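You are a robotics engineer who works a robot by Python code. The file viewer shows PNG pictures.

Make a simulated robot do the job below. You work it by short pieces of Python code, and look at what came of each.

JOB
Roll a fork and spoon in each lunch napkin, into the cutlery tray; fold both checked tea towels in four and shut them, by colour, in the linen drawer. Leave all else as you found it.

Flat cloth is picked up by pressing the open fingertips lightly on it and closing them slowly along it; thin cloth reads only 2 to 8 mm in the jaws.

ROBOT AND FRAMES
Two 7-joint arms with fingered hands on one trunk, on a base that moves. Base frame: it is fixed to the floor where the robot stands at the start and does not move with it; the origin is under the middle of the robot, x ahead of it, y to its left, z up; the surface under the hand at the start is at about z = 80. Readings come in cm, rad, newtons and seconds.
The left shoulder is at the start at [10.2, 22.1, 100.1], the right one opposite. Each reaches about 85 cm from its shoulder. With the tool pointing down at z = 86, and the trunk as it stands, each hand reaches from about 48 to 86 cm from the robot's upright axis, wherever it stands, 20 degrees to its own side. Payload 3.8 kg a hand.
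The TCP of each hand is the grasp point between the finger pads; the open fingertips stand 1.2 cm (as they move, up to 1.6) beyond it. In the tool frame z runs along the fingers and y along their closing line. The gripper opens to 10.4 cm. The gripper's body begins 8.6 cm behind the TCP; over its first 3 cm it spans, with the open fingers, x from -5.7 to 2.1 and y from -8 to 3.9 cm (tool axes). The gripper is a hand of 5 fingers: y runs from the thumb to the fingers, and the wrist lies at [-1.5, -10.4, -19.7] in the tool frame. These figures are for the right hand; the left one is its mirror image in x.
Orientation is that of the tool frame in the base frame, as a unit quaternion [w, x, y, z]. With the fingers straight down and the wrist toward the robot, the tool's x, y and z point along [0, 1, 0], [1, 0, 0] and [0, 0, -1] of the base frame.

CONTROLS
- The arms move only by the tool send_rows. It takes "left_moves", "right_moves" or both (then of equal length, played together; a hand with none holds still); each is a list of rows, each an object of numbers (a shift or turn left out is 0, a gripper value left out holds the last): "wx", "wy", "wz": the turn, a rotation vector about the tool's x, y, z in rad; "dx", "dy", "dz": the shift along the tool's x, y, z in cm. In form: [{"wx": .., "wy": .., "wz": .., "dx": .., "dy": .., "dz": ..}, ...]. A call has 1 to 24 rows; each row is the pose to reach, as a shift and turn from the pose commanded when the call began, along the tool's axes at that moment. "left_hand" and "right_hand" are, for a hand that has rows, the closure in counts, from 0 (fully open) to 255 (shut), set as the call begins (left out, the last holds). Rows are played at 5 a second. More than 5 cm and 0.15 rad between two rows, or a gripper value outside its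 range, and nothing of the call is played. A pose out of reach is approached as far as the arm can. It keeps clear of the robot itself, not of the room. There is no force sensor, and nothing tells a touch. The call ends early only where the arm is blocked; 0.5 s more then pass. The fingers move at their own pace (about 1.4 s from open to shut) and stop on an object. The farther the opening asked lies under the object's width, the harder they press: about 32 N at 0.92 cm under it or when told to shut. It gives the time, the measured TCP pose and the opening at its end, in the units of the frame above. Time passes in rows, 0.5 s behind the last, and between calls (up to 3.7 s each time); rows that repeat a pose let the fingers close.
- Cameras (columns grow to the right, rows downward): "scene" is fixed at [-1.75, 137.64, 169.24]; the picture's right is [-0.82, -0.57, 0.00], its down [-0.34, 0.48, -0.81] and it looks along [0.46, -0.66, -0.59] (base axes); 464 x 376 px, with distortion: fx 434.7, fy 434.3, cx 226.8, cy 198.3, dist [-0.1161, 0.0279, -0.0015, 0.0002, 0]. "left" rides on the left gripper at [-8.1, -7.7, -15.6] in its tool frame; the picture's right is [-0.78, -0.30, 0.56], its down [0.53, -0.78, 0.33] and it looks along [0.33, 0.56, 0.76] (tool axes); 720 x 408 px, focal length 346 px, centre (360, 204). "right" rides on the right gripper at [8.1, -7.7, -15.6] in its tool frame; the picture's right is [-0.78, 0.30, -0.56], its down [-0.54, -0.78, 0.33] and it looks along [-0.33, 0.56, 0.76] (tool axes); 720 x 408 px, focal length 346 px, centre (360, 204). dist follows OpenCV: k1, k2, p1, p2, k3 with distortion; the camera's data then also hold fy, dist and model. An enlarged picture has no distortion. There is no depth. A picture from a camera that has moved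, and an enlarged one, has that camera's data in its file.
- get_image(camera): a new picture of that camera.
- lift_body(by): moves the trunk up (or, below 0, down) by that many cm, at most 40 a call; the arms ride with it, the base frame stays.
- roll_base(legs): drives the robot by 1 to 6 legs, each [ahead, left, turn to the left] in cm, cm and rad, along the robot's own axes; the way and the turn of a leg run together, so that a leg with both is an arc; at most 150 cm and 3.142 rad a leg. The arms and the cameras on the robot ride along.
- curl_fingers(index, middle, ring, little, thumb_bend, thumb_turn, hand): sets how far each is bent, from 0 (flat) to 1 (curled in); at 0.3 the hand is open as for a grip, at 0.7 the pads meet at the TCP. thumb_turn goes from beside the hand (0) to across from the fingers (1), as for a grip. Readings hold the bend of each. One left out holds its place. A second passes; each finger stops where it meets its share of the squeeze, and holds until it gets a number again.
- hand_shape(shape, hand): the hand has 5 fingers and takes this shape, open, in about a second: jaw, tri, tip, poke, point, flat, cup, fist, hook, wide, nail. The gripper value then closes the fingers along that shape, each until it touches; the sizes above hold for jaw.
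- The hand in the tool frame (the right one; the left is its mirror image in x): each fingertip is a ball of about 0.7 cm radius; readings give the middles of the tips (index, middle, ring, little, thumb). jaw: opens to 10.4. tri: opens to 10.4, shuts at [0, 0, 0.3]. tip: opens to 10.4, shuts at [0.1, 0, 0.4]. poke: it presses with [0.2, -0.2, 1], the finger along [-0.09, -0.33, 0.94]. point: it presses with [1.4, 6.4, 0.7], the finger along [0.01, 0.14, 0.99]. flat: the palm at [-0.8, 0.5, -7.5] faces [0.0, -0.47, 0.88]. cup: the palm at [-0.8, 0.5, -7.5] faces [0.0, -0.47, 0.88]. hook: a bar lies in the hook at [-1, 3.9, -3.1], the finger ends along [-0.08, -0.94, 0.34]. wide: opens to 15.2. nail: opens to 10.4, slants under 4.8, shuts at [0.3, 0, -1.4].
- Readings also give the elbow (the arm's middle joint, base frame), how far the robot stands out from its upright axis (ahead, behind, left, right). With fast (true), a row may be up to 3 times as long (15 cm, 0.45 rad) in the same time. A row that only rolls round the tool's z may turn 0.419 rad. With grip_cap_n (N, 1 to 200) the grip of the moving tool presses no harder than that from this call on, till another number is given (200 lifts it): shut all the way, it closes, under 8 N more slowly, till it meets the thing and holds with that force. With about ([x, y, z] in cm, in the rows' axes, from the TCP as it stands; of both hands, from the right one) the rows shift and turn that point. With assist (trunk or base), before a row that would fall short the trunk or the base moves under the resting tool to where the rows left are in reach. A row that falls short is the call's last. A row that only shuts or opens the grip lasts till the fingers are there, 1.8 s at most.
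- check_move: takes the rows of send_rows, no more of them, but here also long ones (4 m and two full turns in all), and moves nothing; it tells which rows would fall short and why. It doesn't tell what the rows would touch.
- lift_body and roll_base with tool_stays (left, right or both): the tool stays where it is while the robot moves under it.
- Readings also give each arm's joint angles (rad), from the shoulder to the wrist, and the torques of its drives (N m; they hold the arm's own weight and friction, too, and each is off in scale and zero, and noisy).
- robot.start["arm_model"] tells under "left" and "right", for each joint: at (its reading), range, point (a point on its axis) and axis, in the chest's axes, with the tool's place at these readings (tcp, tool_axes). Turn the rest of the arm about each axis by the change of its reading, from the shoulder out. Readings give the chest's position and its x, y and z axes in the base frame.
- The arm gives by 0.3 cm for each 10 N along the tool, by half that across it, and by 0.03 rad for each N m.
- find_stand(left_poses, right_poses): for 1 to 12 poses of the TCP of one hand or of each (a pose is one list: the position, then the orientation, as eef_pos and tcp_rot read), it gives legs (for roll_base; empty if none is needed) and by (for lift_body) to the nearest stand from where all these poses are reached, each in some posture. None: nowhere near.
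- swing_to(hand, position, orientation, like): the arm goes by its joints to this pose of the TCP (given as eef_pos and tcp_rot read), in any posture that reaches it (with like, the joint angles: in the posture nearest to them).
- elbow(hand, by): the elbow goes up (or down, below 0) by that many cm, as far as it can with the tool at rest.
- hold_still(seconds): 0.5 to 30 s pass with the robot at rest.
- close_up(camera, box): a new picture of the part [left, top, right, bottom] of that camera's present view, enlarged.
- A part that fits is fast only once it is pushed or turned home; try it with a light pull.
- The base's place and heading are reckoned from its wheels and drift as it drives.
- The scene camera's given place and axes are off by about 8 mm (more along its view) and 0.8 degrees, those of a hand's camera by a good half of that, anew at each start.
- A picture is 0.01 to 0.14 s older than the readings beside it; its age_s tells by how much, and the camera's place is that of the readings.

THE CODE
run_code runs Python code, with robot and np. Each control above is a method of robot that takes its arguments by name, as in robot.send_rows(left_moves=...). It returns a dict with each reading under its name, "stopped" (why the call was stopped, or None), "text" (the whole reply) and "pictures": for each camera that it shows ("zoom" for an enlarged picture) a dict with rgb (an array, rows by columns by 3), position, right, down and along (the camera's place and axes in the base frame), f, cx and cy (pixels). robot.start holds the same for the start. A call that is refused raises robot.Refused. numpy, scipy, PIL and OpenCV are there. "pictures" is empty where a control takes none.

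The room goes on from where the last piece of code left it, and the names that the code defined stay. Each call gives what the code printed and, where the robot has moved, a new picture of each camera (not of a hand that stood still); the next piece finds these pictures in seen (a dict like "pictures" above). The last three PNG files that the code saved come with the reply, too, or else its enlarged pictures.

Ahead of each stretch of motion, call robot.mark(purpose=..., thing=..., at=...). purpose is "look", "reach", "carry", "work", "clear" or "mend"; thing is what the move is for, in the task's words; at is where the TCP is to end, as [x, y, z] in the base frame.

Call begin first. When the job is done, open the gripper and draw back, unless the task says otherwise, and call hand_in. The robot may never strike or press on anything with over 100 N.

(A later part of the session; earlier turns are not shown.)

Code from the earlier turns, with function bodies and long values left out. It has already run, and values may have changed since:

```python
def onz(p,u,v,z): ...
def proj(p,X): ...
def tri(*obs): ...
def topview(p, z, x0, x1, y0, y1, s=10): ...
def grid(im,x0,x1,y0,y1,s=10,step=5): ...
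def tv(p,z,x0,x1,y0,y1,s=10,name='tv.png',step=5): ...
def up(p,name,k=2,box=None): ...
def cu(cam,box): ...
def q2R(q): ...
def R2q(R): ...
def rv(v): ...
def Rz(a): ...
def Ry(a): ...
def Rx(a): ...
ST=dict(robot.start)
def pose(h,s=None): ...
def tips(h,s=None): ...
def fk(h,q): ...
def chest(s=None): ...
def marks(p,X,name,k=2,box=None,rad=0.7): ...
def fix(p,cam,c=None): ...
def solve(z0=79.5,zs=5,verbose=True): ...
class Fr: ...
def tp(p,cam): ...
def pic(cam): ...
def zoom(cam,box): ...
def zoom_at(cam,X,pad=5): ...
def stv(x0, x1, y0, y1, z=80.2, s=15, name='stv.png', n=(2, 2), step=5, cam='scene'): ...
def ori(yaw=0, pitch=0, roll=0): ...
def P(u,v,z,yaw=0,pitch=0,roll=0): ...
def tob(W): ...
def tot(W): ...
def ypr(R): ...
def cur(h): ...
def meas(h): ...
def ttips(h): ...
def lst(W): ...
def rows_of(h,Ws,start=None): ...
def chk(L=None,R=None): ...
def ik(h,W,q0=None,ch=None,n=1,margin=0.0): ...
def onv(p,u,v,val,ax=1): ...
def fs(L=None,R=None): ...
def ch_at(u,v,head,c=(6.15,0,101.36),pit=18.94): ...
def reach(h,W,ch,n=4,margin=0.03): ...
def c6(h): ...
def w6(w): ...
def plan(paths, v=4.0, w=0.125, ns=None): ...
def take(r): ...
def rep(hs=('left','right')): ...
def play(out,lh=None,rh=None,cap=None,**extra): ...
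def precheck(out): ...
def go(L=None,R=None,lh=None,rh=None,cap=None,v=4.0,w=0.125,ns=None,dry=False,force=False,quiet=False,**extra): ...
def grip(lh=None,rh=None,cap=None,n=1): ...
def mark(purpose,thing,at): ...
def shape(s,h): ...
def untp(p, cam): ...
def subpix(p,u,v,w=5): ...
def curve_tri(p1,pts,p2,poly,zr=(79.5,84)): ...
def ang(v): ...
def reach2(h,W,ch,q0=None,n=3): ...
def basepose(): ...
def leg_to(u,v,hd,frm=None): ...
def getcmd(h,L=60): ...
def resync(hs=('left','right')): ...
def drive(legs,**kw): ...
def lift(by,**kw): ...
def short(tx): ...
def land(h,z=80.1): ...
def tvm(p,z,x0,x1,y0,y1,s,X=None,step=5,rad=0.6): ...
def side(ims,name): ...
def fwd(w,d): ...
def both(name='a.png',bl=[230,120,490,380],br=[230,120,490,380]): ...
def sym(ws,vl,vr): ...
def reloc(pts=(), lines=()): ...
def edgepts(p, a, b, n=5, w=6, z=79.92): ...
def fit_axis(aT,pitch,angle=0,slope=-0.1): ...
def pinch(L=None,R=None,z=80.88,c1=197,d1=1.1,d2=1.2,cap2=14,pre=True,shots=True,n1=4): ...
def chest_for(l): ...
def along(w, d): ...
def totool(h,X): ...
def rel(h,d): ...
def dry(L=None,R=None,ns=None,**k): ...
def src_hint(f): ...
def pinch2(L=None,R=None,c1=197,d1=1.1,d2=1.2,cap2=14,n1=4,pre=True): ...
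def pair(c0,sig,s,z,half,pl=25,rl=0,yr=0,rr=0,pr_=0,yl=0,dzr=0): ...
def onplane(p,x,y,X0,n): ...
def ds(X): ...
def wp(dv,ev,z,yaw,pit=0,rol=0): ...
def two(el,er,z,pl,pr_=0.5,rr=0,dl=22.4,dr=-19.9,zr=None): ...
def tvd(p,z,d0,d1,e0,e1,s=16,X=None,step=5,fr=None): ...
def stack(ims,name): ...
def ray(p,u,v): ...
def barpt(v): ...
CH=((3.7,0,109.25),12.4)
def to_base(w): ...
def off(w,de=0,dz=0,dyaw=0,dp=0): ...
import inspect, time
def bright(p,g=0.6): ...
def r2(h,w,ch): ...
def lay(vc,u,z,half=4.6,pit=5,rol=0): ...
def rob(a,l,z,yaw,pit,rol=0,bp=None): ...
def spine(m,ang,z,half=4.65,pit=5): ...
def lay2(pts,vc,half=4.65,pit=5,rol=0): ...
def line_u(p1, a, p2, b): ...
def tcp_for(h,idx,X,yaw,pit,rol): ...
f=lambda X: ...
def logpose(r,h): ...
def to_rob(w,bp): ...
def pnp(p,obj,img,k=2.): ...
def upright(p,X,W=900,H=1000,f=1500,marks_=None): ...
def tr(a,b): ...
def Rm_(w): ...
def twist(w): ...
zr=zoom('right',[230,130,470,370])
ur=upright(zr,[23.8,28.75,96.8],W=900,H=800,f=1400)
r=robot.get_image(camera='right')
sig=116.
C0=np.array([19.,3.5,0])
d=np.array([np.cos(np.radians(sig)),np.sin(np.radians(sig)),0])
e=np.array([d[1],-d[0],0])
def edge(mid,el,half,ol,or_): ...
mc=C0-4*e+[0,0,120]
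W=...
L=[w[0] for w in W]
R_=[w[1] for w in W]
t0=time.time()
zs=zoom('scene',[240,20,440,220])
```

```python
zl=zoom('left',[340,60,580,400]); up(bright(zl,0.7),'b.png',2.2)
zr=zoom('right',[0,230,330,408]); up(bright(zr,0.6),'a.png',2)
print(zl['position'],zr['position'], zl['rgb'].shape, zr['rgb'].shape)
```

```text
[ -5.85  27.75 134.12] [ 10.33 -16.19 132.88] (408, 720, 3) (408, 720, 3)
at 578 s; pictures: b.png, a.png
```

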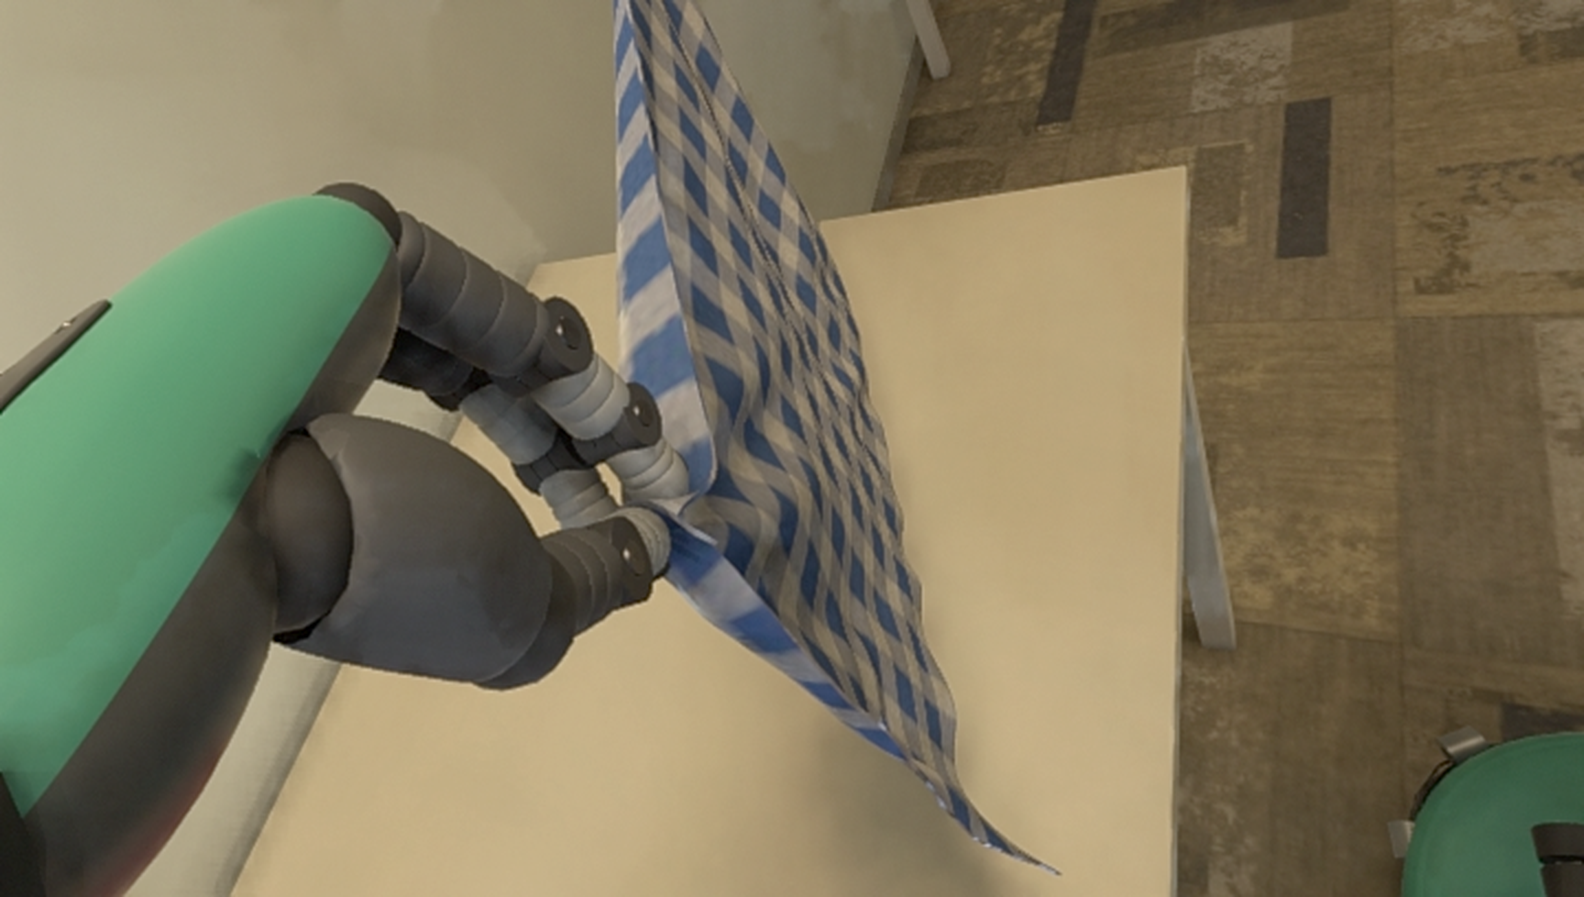

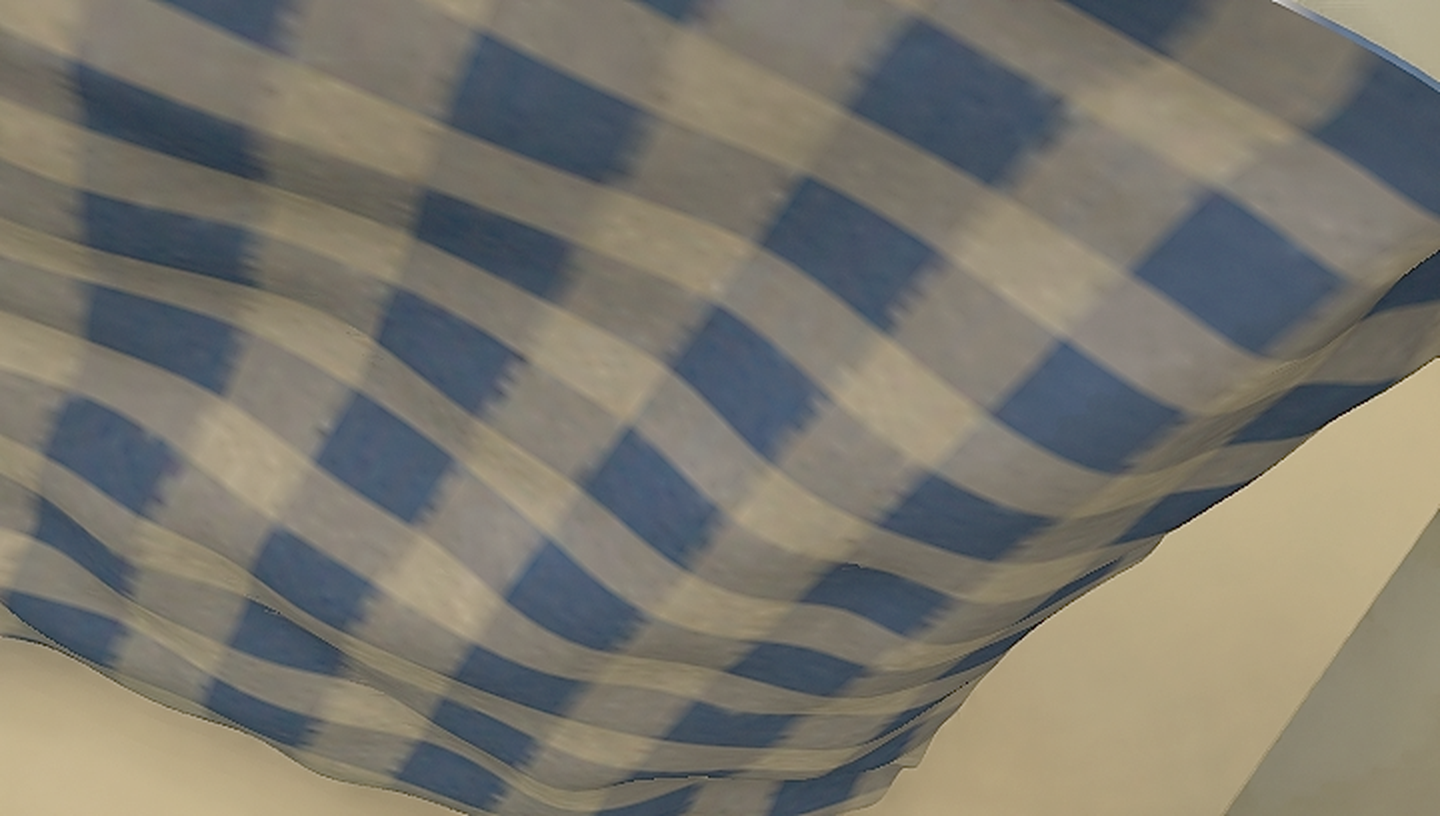

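```python
hl=21.9
def cur2(ev,z,pl_,rl_,pr__,dz=0):
    return wp(hl,ev,z,-60,pl_,rl_), wp(-hl,ev,z+dz,26,pr__,0)
W=[cur2(-2,115.0,14,-8,20),cur2(3,110.3,13,-4,26),cur2(10,104.0,12,0,32),cur2(16,98.4,10,4,38),cur2(19,95.0,10,6,40)]
W2=[cur2(17,93.8,10,6,40),cur2(13.5,91.8,9,5,38),cur2(9.5,88.3,8,3,36),cur2(6.5,85.3,6,0,34)]
L=[w[0] for w in W]; R_=[w[1] for w in W]; L2=[w[0] for w in W2]; R2=[w[1] for w in W2]
s=dry(L=L+L2,R=R_+R2,ns=[2,3,3,3,2,2,2,2,2]); print(s)
if 'every row' in s:
    mark('work','blue tea towel',L[-1][:3])
    t0=time.time(); go(L=L,R=R_,ns=[3,4,4,4,3]); print(time.time()-t0)
    pl=pic('left'); pr=pic('right'); zs=zoom('scene',[240,100,420,220])
    stack([tvd(bright(pl,0.8),80.1,-30,30,-8,24,18),tvd(bright(pr,0.8),80.1,-30,30,-8,24,18)],'a.png')
```

```text
21 rows every row is in reach
left at [26.33 31.54 95.01] [-60.3   9.6   5.9] err [-0.14  0.03  0.01] w 0.16 tipz [ 94.66  94.82 101.67 102.22  94.78] elbow [-10.  57. 104.]
right at [45.66 -7.68 95.03] [25.8 39.8 -0.1] err [-0.01  0.18  0.03] w 0.0 tipz [ 94.67  94.74  99.76 100.    94.29] elbow [ -4. -23.  97.]
31.127067804336548
at 582 s; pictures: scene, right, left, a.png
```

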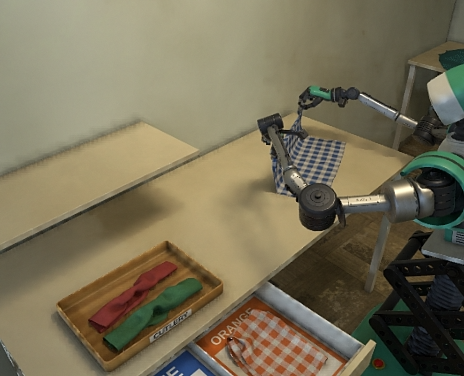

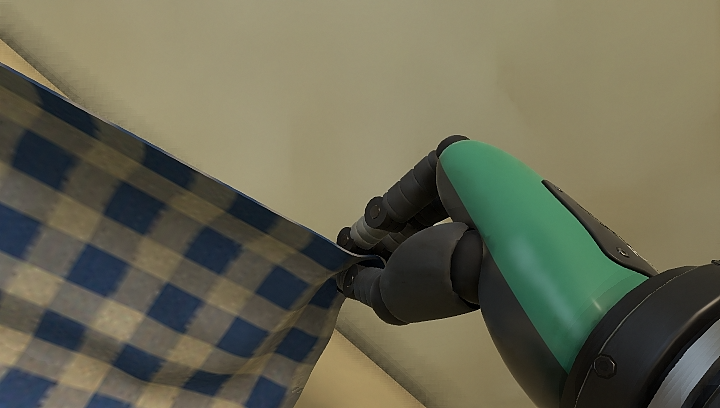

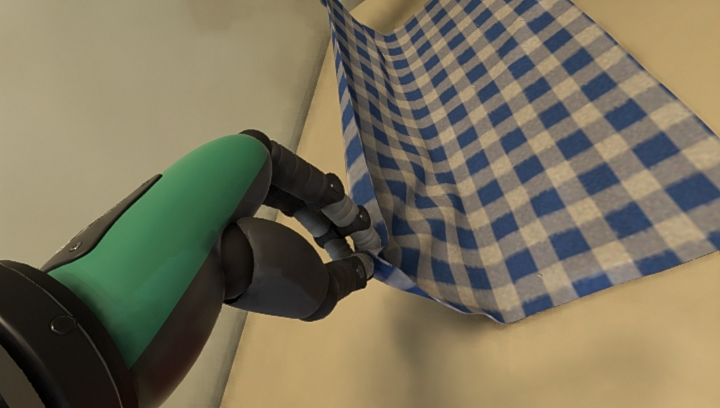

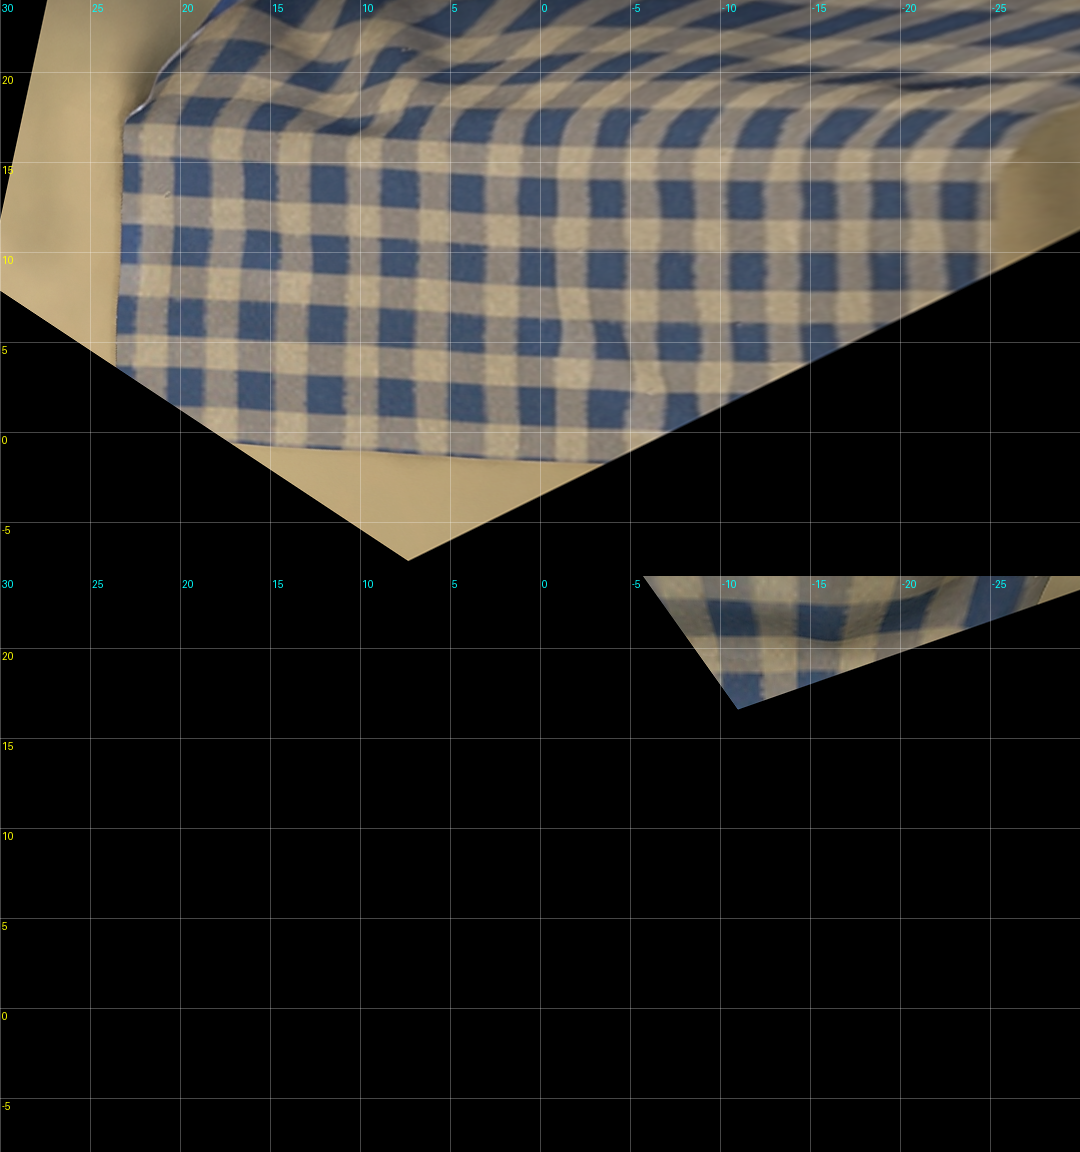

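```python
tvd(zs,80.1,-32,30,-8,24,18).save('c.png')
def cur3(ev,z,pl_,rl_,pr__,k=1.):
    return wp(21.9-1.1*k,ev-0.7*k,z,-62,pl_,rl_), wp(-21.9-1.15*k,ev-2.0*k,z,26,pr__,0)
W2=[cur3(17.5,93.8,10,6,40,0.5),cur3(14,91.6,9,5,39,0.9),cur3(10,88.3,8,3,37),cur3(6.5,85.2,6,0,35)]
L2=[w[0] for w in W2]; R2=[w[1] for w in W2]
s=dry(L=L2,R=R2,ns=[2,3,3,3]); print(s)
if 'every row' in s:
    go(L=L2,R=R2,ns=[2,3,3,3])
    pl=pic('left'); pr=pic('right'); zs=zoom('scene',[240,100,420,220])
    stack([tvd(bright(pl,0.8),80.1,-30,30,-8,24,18),tvd(zs,80.1,-30,30,-8,24,18)],'a.png')
```

```text
11 rows every row is in reach
left at [15.11 24.72 85.17] [-62.4   6.   -0.1] err [ 0.01 -0.01 -0.03] w 0.13 tipz [84.87 84.83 91.69 92.13 84.96] elbow [-13.  59. 101.]
right at [ 33.07 -15.21  85.19] [25.8 35.2  0.2] err [-0.08  0.04 -0.01] w 0.0 tipz [84.82 84.86 90.25 90.53 84.48] elbow [-17. -33.  96.]
at 585 s; pictures: scene, right, left, c.png, a.png
```

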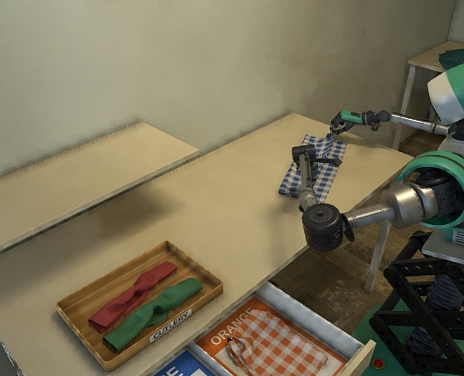

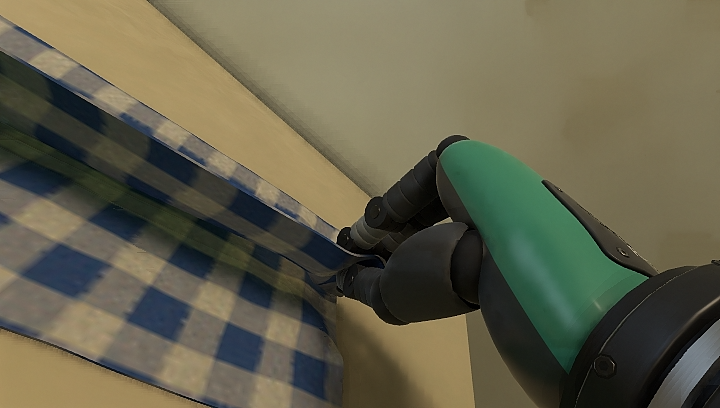

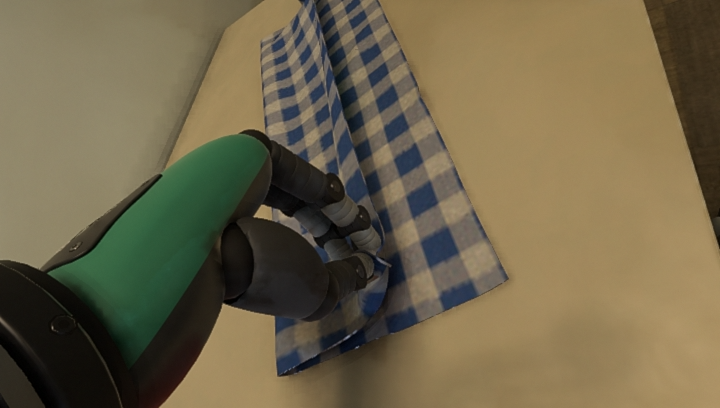

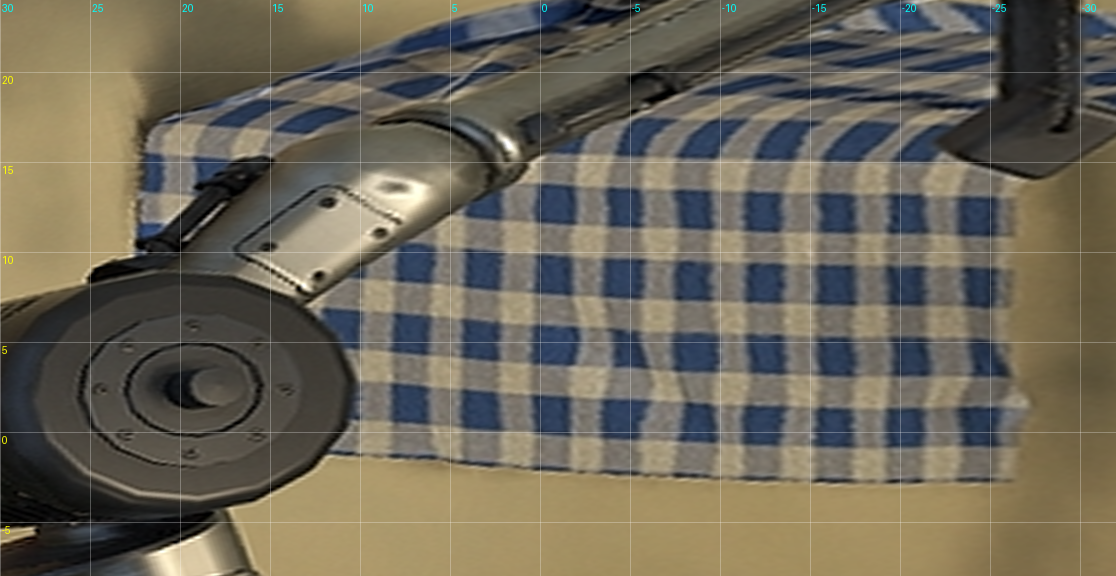

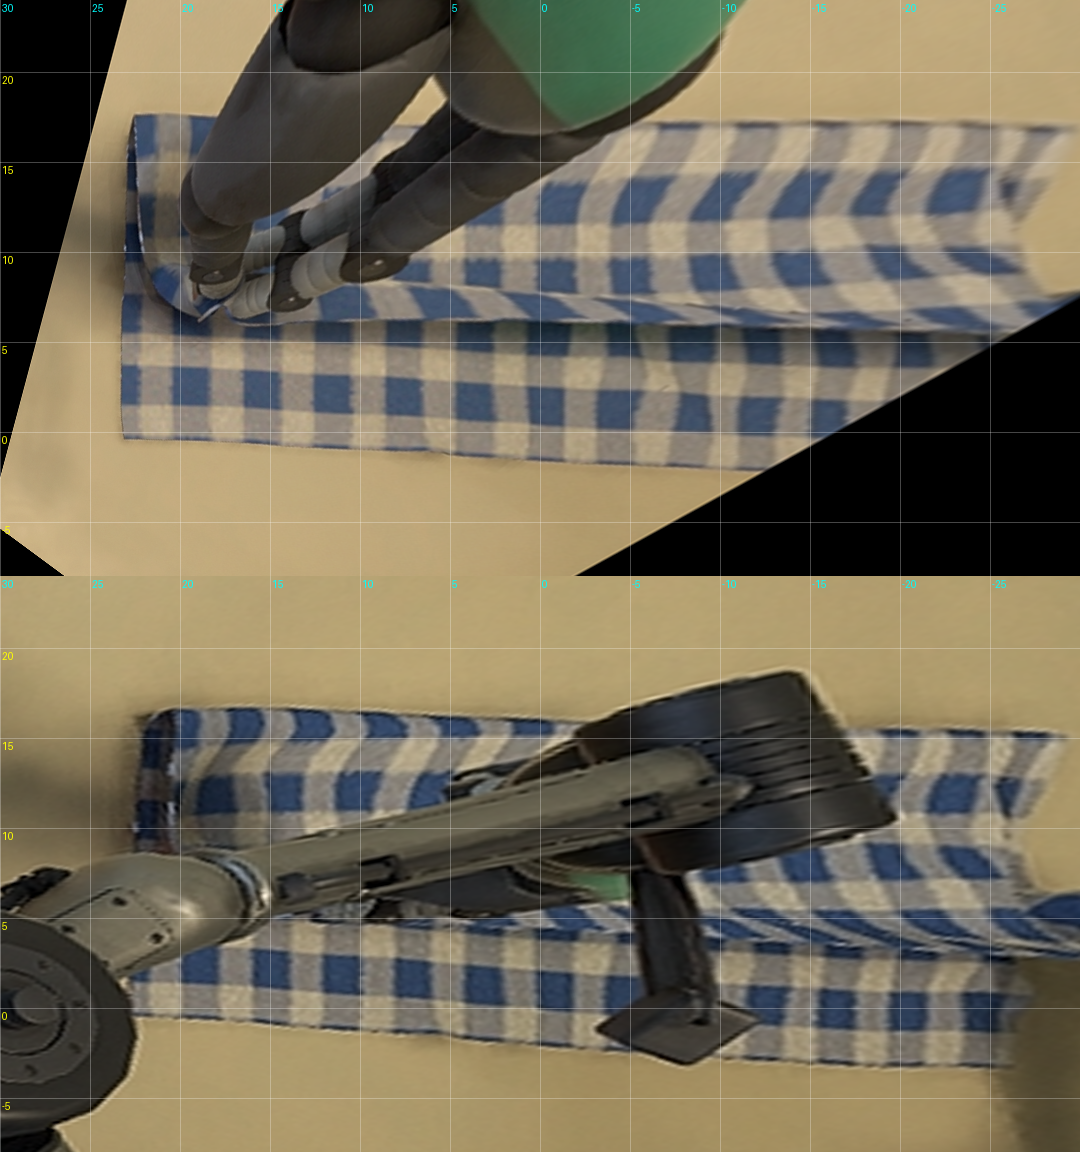

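```python
L=[wp(20.6,3.6,83.2,-63,4,0),wp(20.5,2.2,81.6,-64,2,0)]
R_=[wp(-23.3,1.7,83.4,26,30,0),wp(-23.4,-0.2,82.0,26,25,0)]
s=dry(L=L,R=R_,ns=[3,3]); print(s)
if 'every row' in s:
    mark('work','blue tea towel',L[-1][:3])
    go(L=L,R=R_,ns=[3,3])
    pl=pic('left'); pr=pic('right'); zs=zoom('scene',[240,100,420,220])
    stack([tvd(bright(pl,0.8),80.3,-30,30,-8,24,18),tvd(zs,80.3,-30,30,-8,24,18)],'a.png')
```

```text
6 rows every row is in reach
left at [11.84 22.8  81.94] [-64.    2.3  -0.1] err [-0.15 -0.09  0.34] w 0.14 tipz [81.59 81.55 88.53 88.97 81.66] elbow [-13.  59. 100.]
right at [ 29.14 -17.53  82.05] [25.9 25.2 -0. ] err [0.06 0.09 0.05] w 0.0 tipz [81.67 81.66 87.75 88.11 81.43] elbow [-18. -35.  99.]
at 587 s; pictures: scene, right, left, a.png
```

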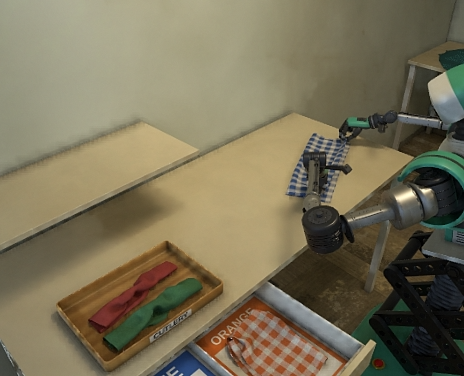

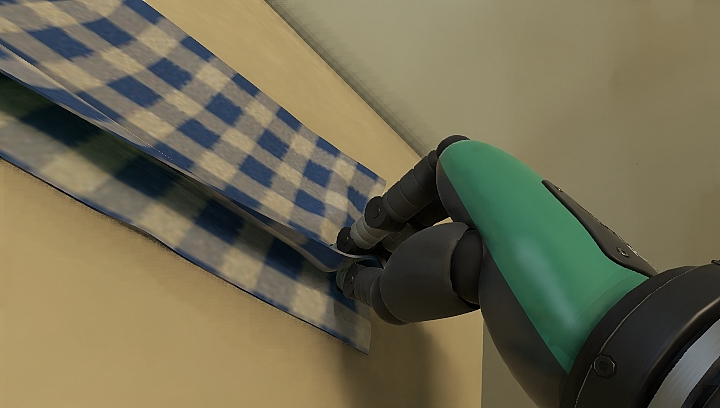

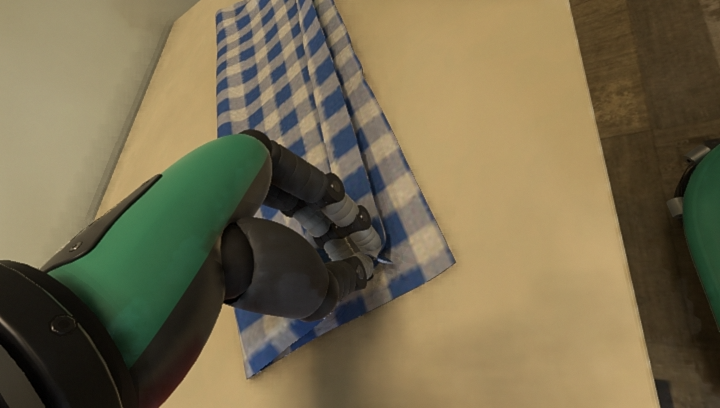

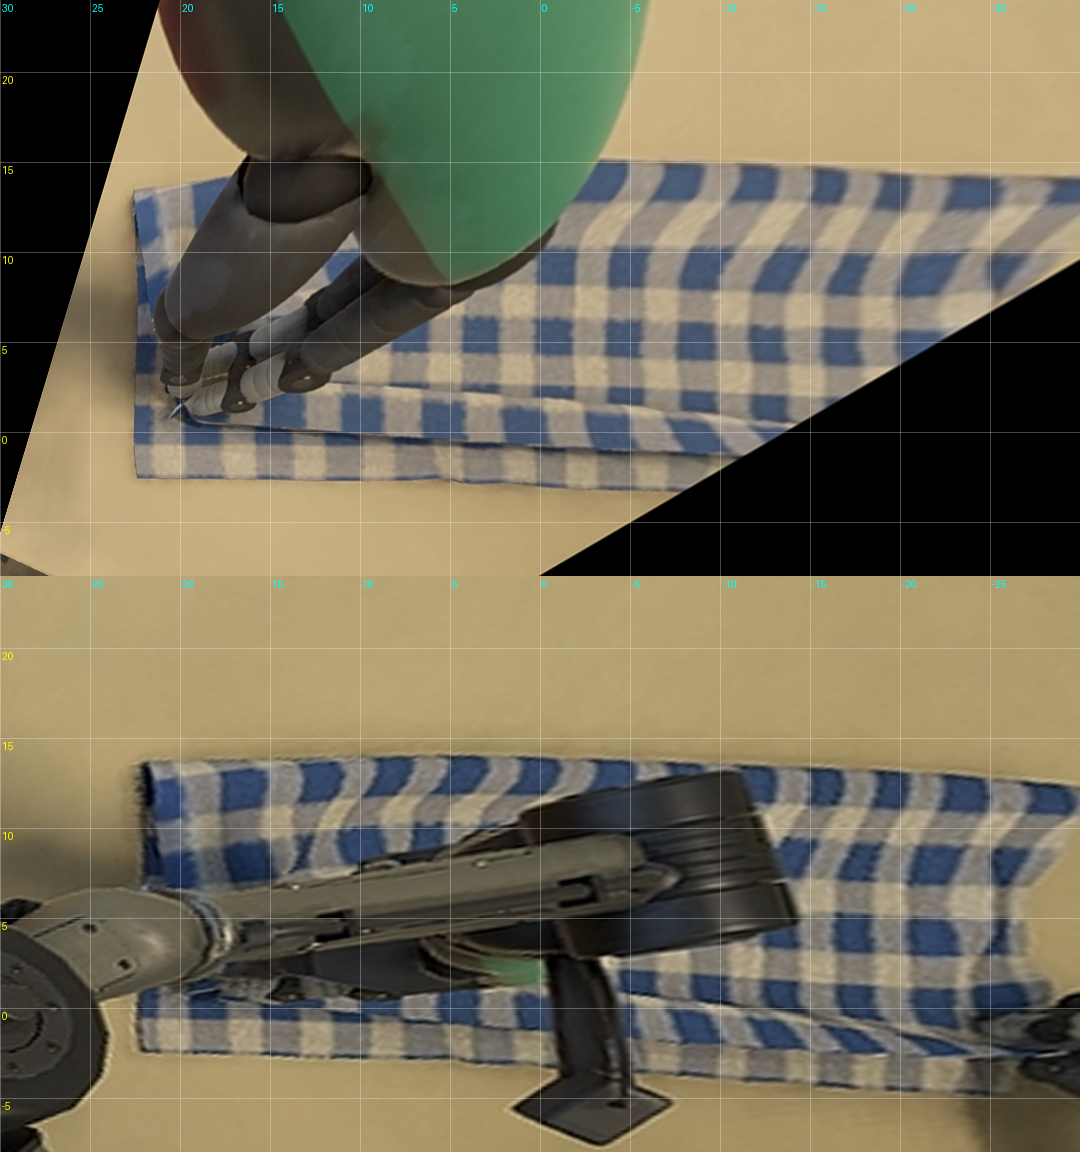

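```python
L=[wp(20.1,2.6,84.2,-64,3,0),wp(19.8,1.7,85.4,-64,4,0),wp(19.7,0.8,83.6,-64,3,0),wp(19.7,0.2,81.9,-64,2,0)]
R_=[wp(-23.8,0.4,84.4,26,28,0),wp(-24.1,-0.3,85.5,26,30,0),wp(-24.2,-1.2,83.7,26,28,0),wp(-24.2,-1.8,82.0,26,25,0)]
s=dry(L=L,R=R_,ns=[2,2,2,2]); print(s)
if 'every row' in s:
    mark('mend','blue tea towel',L[-1][:3])
    go(L=L,R=R_,ns=[2,2,2,2])
    pl=pic('left'); pr=pic('right'); zs=zoom('scene',[240,100,420,220])
    stack([tvd(bright(pl,0.8),80.3,-30,30,-8,20,18),tvd(bright(pr,0.7),80.3,-30,30,-8,20,18)],'a.png')
```

```text
8 rows every row is in reach
left at [10.48 21.27 82.11] [-63.9   2.    0.3] err [-0.06 -0.03  0.21] w 0.13 tipz [81.75 81.72 88.72 89.17 81.83] elbow [-13.  58. 100.]
right at [ 27.82 -19.1   82.08] [25.8 24.9  0. ] err [-0.17 -0.07  0.08] w 0.0 tipz [81.7  81.68 87.8  88.16 81.47] elbow [-19. -35. 100.]
at 589 s; pictures: scene, right, left, a.png
```

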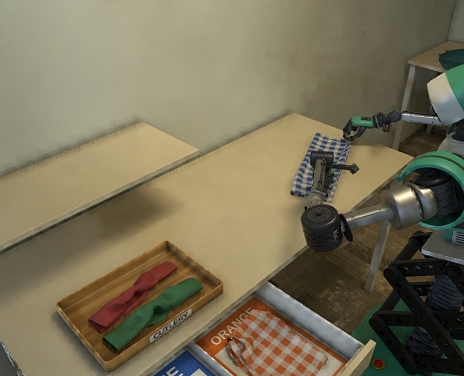

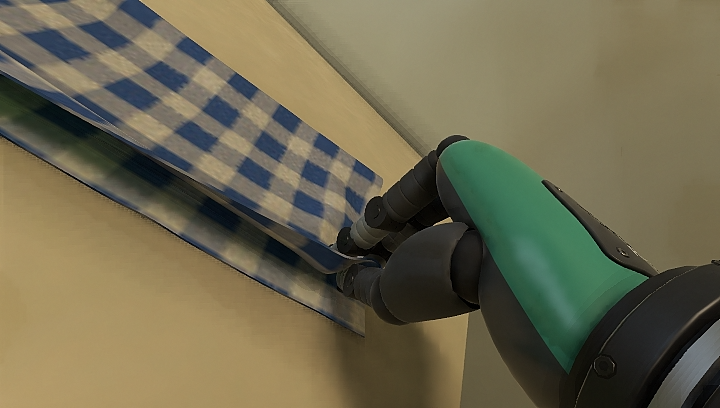

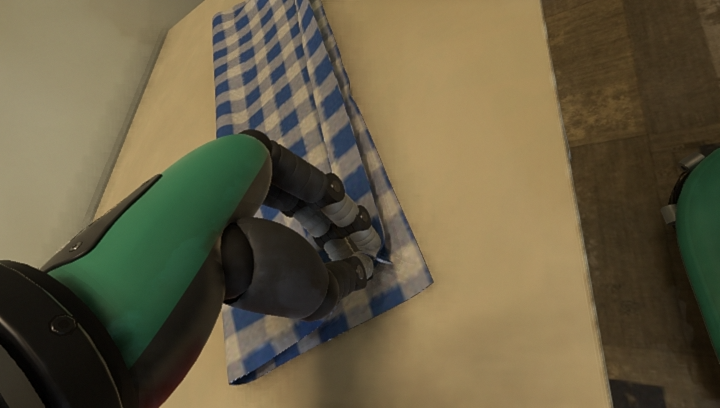

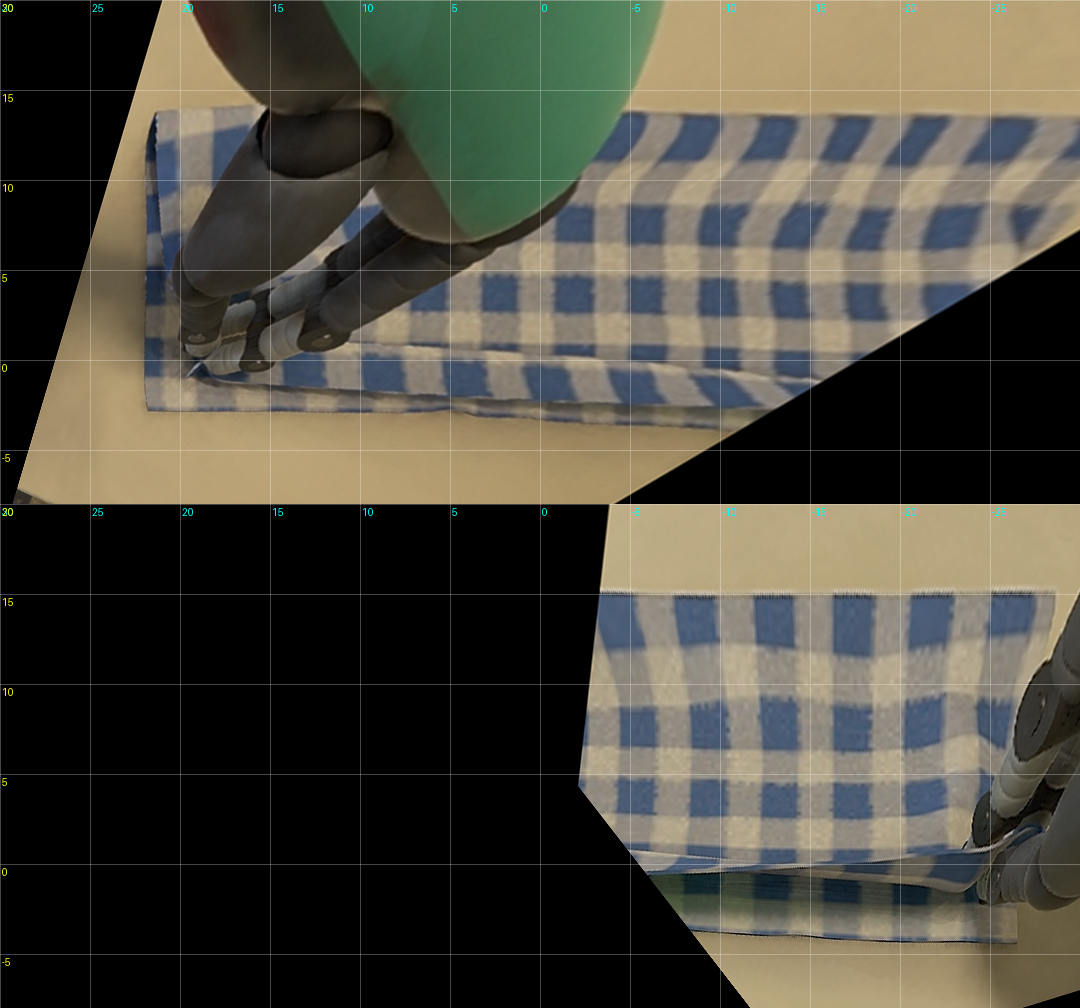

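```python
mark('clear','blue tea towel',wp(24.5,0.3,82.2,0)[:3])
go(L=[wp(23.8,0.2,82.15,-64,2,0)],lh=255,cap=3,ns=[6])
go(L=[wp(24.5,0.3,82.5,-64,2,0),wp(25,1,85,-64,2,0),wp(25,6,92,-70,4,4)],R=[wp(-24.2,-2.3,82.3,26,24,0),wp(-24.4,-3.6,83.6,26,24,0),wp(-23,-4,91,26,18,0)],rh=195,cap=14,ns=[3,2,3])
pl=pic('left'); pr=pic('right'); zs=zoom('scene',[250,110,400,215])
stack([tvd(bright(pl,0.8),80.3,-30,30,-8,20,18),tvd(bright(pr,0.7),80.3,-30,30,-8,20,18),tvd(zs,80.3,-30,30,-8,20,18)],'a.png')
```

```text
left at [ 8.66 25.02 82.18] [-64.    1.9   0.2] err [-0.09  0.04  0.03] w 0.0 tipz [81.78 81.86 88.45 88.94 81.9 ] elbow [-16.  61. 101.]
left at [13.34 28.57 91.86] [-70.4   4.    3.8] err [-0.09 -0.03 -0.14] w 0.0 tipz [91.43 91.57 98.57 99.11 91.69] elbow [-15.  61. 104.]
right at [ 25.56 -18.89  91.07] [25.8 18.  -0.1] err [0.08 0.04 0.07] w 2.62 tipz [91.3  91.27 96.11 96.73 90.18] elbow [-20. -36. 105.]
at 592 s; pictures: scene, right, left, a.png
```

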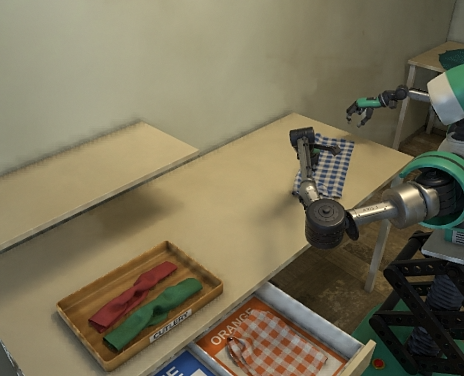

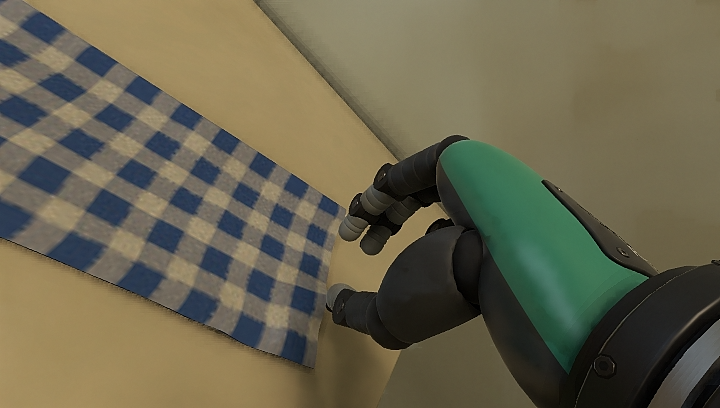

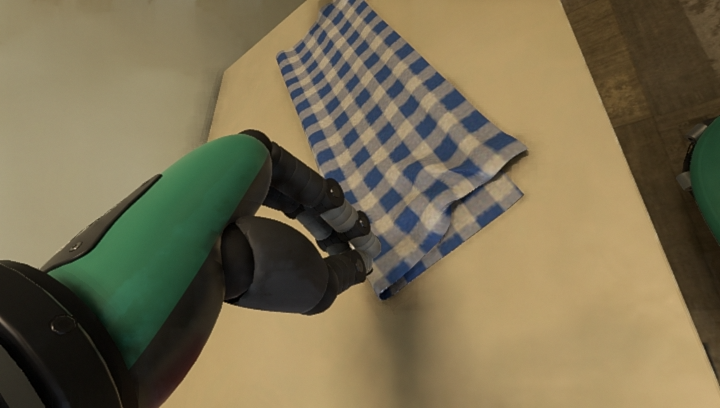

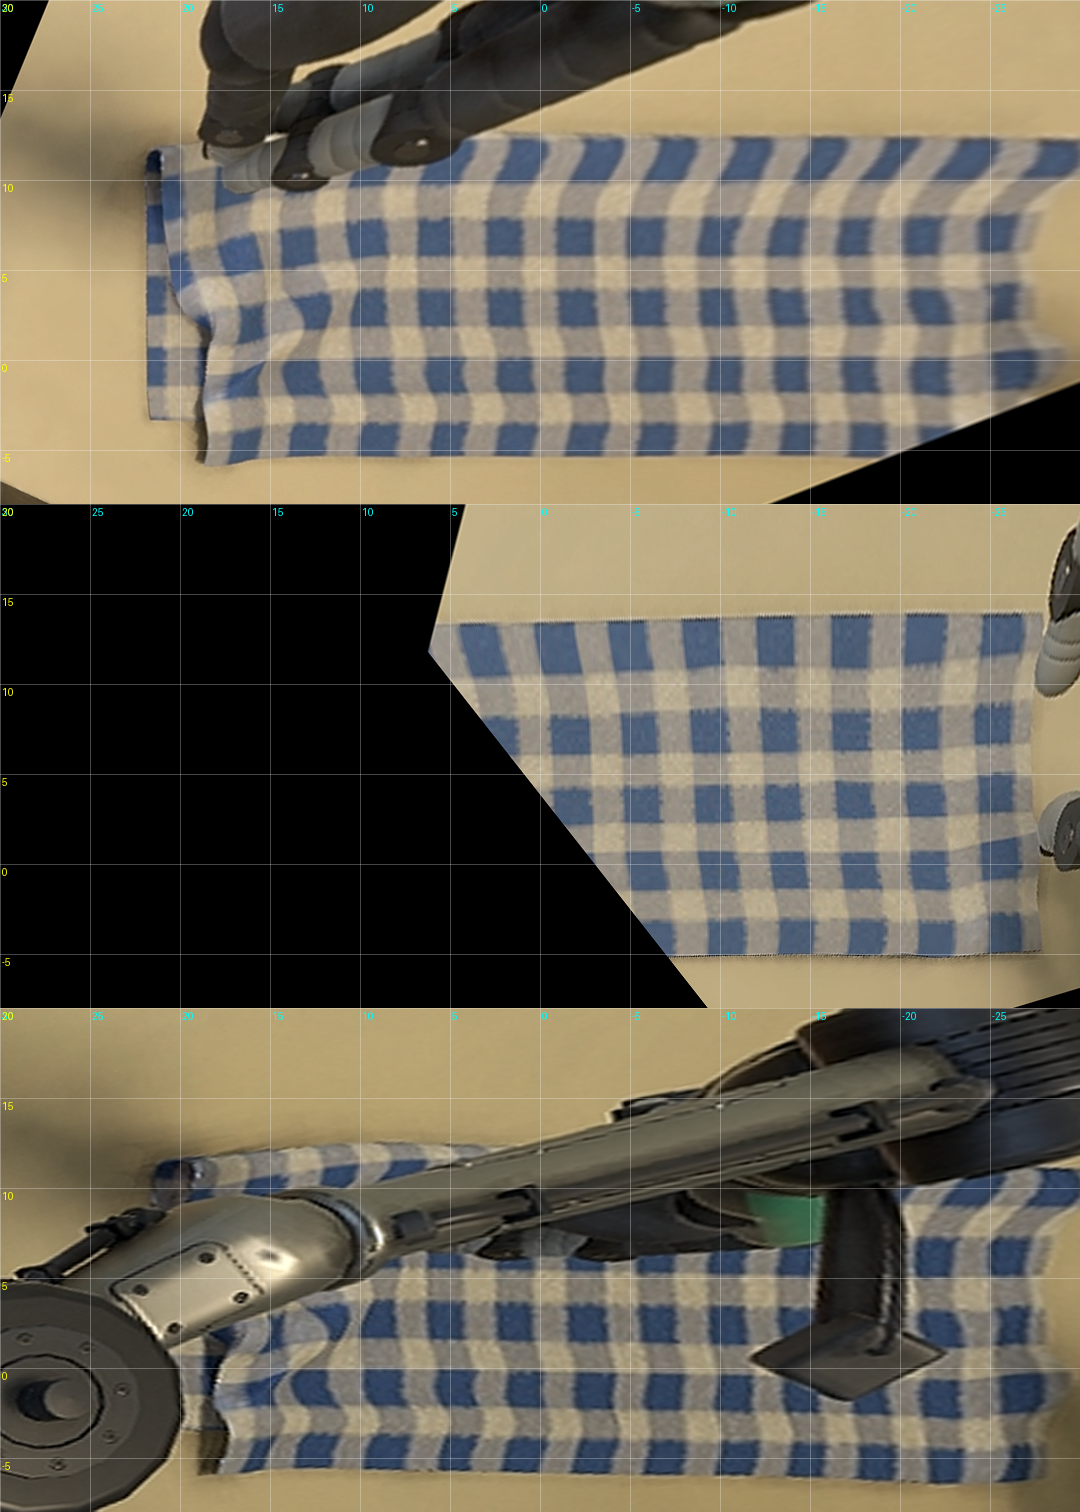

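```python
zl=zoom('left',[340,110,570,320]); up(bright(zl,0.8),'b.png',2)
tvd(bright(zl,0.8),80.2,10,26,-9,15,40,step=2).save('a.png')
gR=wp(19.2,-1.4,81.0,-44,2,4); gL=wp(20.0,9.6,81.0,-102,2,0)
print(np.round(gR,1),np.round(gL,1))
print(dry(L=[gL[:2]+(86,)+gL[3:]],R=[rob(50,-15,97,0,5,0),gR[:2]+(90,)+gR[3:]]))
t0=time.time()
for bp in [tuple(basepose()),(-44,18,-10),(-45,24,-20),(-42,22,-28),(-50,24,-10)]:
    ch=ch_at(*bp,*CH)
    print(np.round(bp),round(r2('left',gL,ch),1),round(r2('right',gR,ch),1))
print(time.time()-t0)
```

```text
[  9.3  20.1  81.  -44.    2.    4. ] [  18.9   25.7   81.  -102.     2.     0. ]
Traceback (most recent call last):
  File "code298", line 5, in <module>
    print(dry(L=[gL[:2]+(86,)+gL[3:]],R=[rob(50,-15,97,0,5,0),gR[:2]+(90,)+gR[3:]]))
          ~~~^^^^^^^^^^^^^^^^^^^^^^^^^^^^^^^^^^^^^^^^^^^^^^^^^^^^^^^^^^^^^^^^^^^^^^
  File "code151", line 4, in dry
    with contextlib.redirect_stdout(s): go(L=L,R=R,ns=ns,dry=True,**k)
                                        ~~^^^^^^^^^^^^^^^^^^^^^^^^^^^^
  File "code14", line 66, in go
    out=plan(paths,v,w,ns);tx=precheck(out)
  File "code14", line 25, in plan
    s=CubicHermiteSpline(t,k,d)(ts);Ws=[P(*x) for x in s];out[h]=Ws
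      ~~~~~~~~~~~~~~~~~~^^^^^^^
ValueError: The length of `y` along `axis`=0 doesn't match the length of `x`
at 592 s; pictures: b.png, a.png
```

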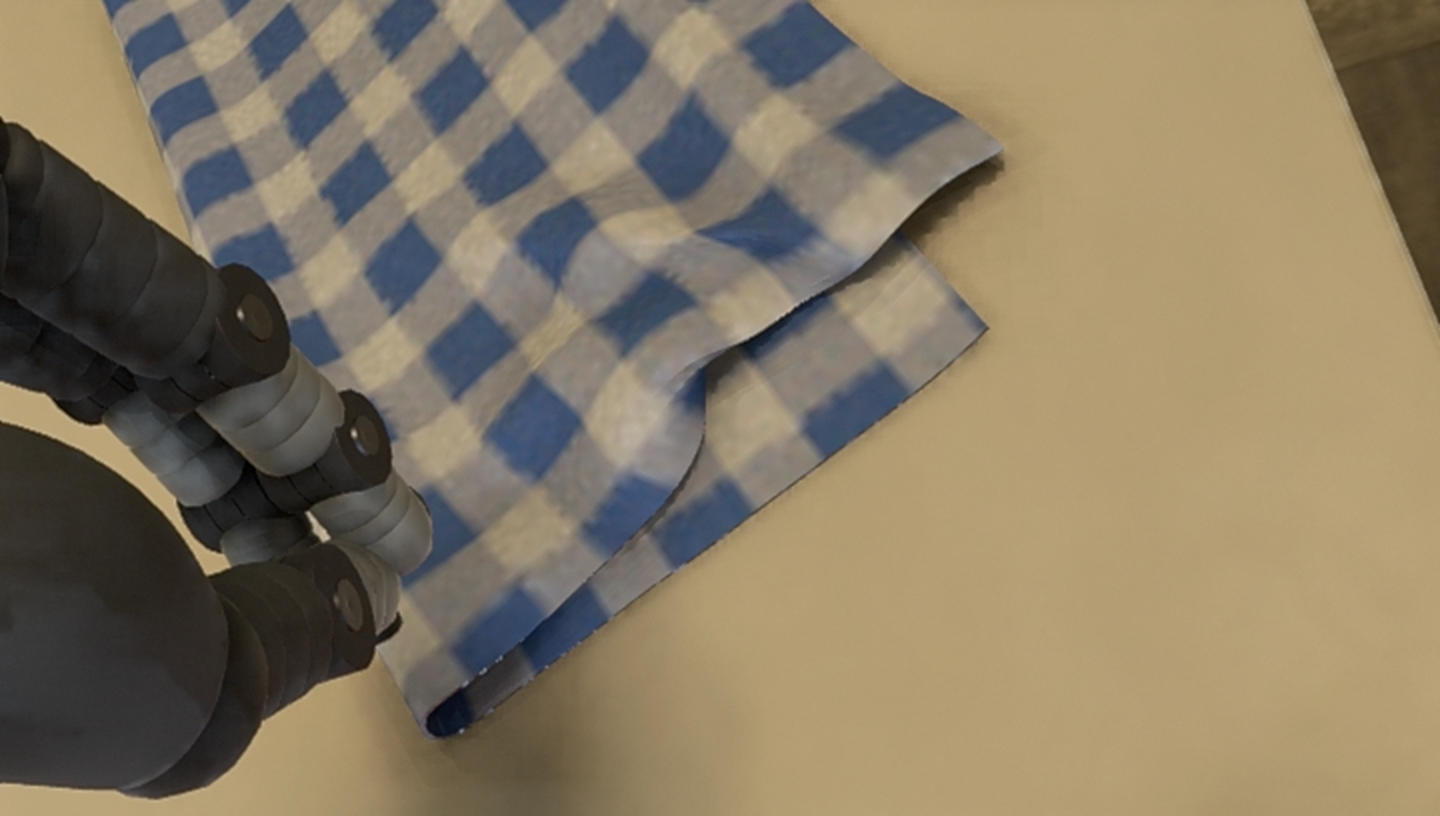

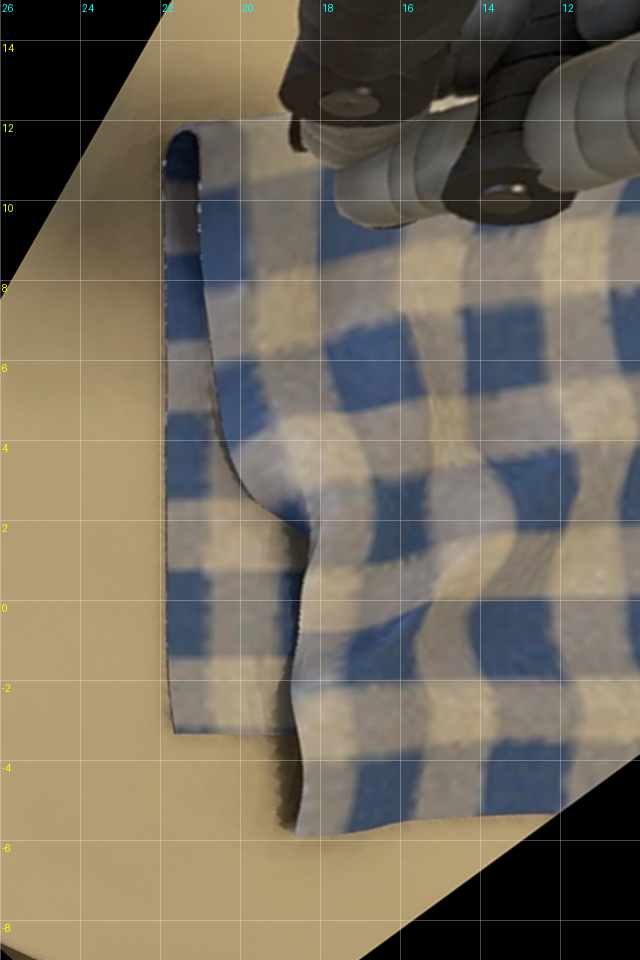

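```python
t0=time.time()
for bp in [tuple(basepose()),(-44,18,-10),(-45,24,-20),(-42,22,-28),(-50,24,-10)]:
    ch=ch_at(*bp,*CH)
    print(np.round(bp),round(r2('left',gL,ch),1),round(r2('right',gR,ch),1))
print(time.time()-t0)
print(ST['left_joint angles'],ST['right_joint angles'])
```

```text
[-35.  13.   5.] 0.0 0.0
[-44  18 -10] 0.0 0.0
[-45  24 -20] 0.0 0.0
[-42  22 -28] 0.0 0.0
[-50  24 -10] 0.1 0.0
8.404080629348755
[1.466, 1.019, -1.121, 1.957, 1.724, -1.115, -0.469] [0.504, 1.463, -0.269, 1.834, 1.574, -0.658, -0.122]
at 592 s; pictures: none, as the robot has not moved
```

```python
hv=lambda w,z:w[:2]+(z,)+w[3:]
for yr,rr,yl in ((-44,4,-102),(-38,6,-102),(-30,6,-98)):
    gR=wp(19.2,-1.4,81.0,yr,2,rr); gL=wp(20.0,9.6,81.0,yl,2,0)
    print(yr,dry(L=[(18,29,91,-90,3,2),hv(gL,86),gL],R=[(15,3,93,-8,8,3),hv(gR,86),gR],ns=[6,6,2])[:420])
```

```text
-44 14 rows every row is in reach
-38 14 rows every row is in reach
-30 14 rows every row is in reach
at 592 s; pictures: scene
```

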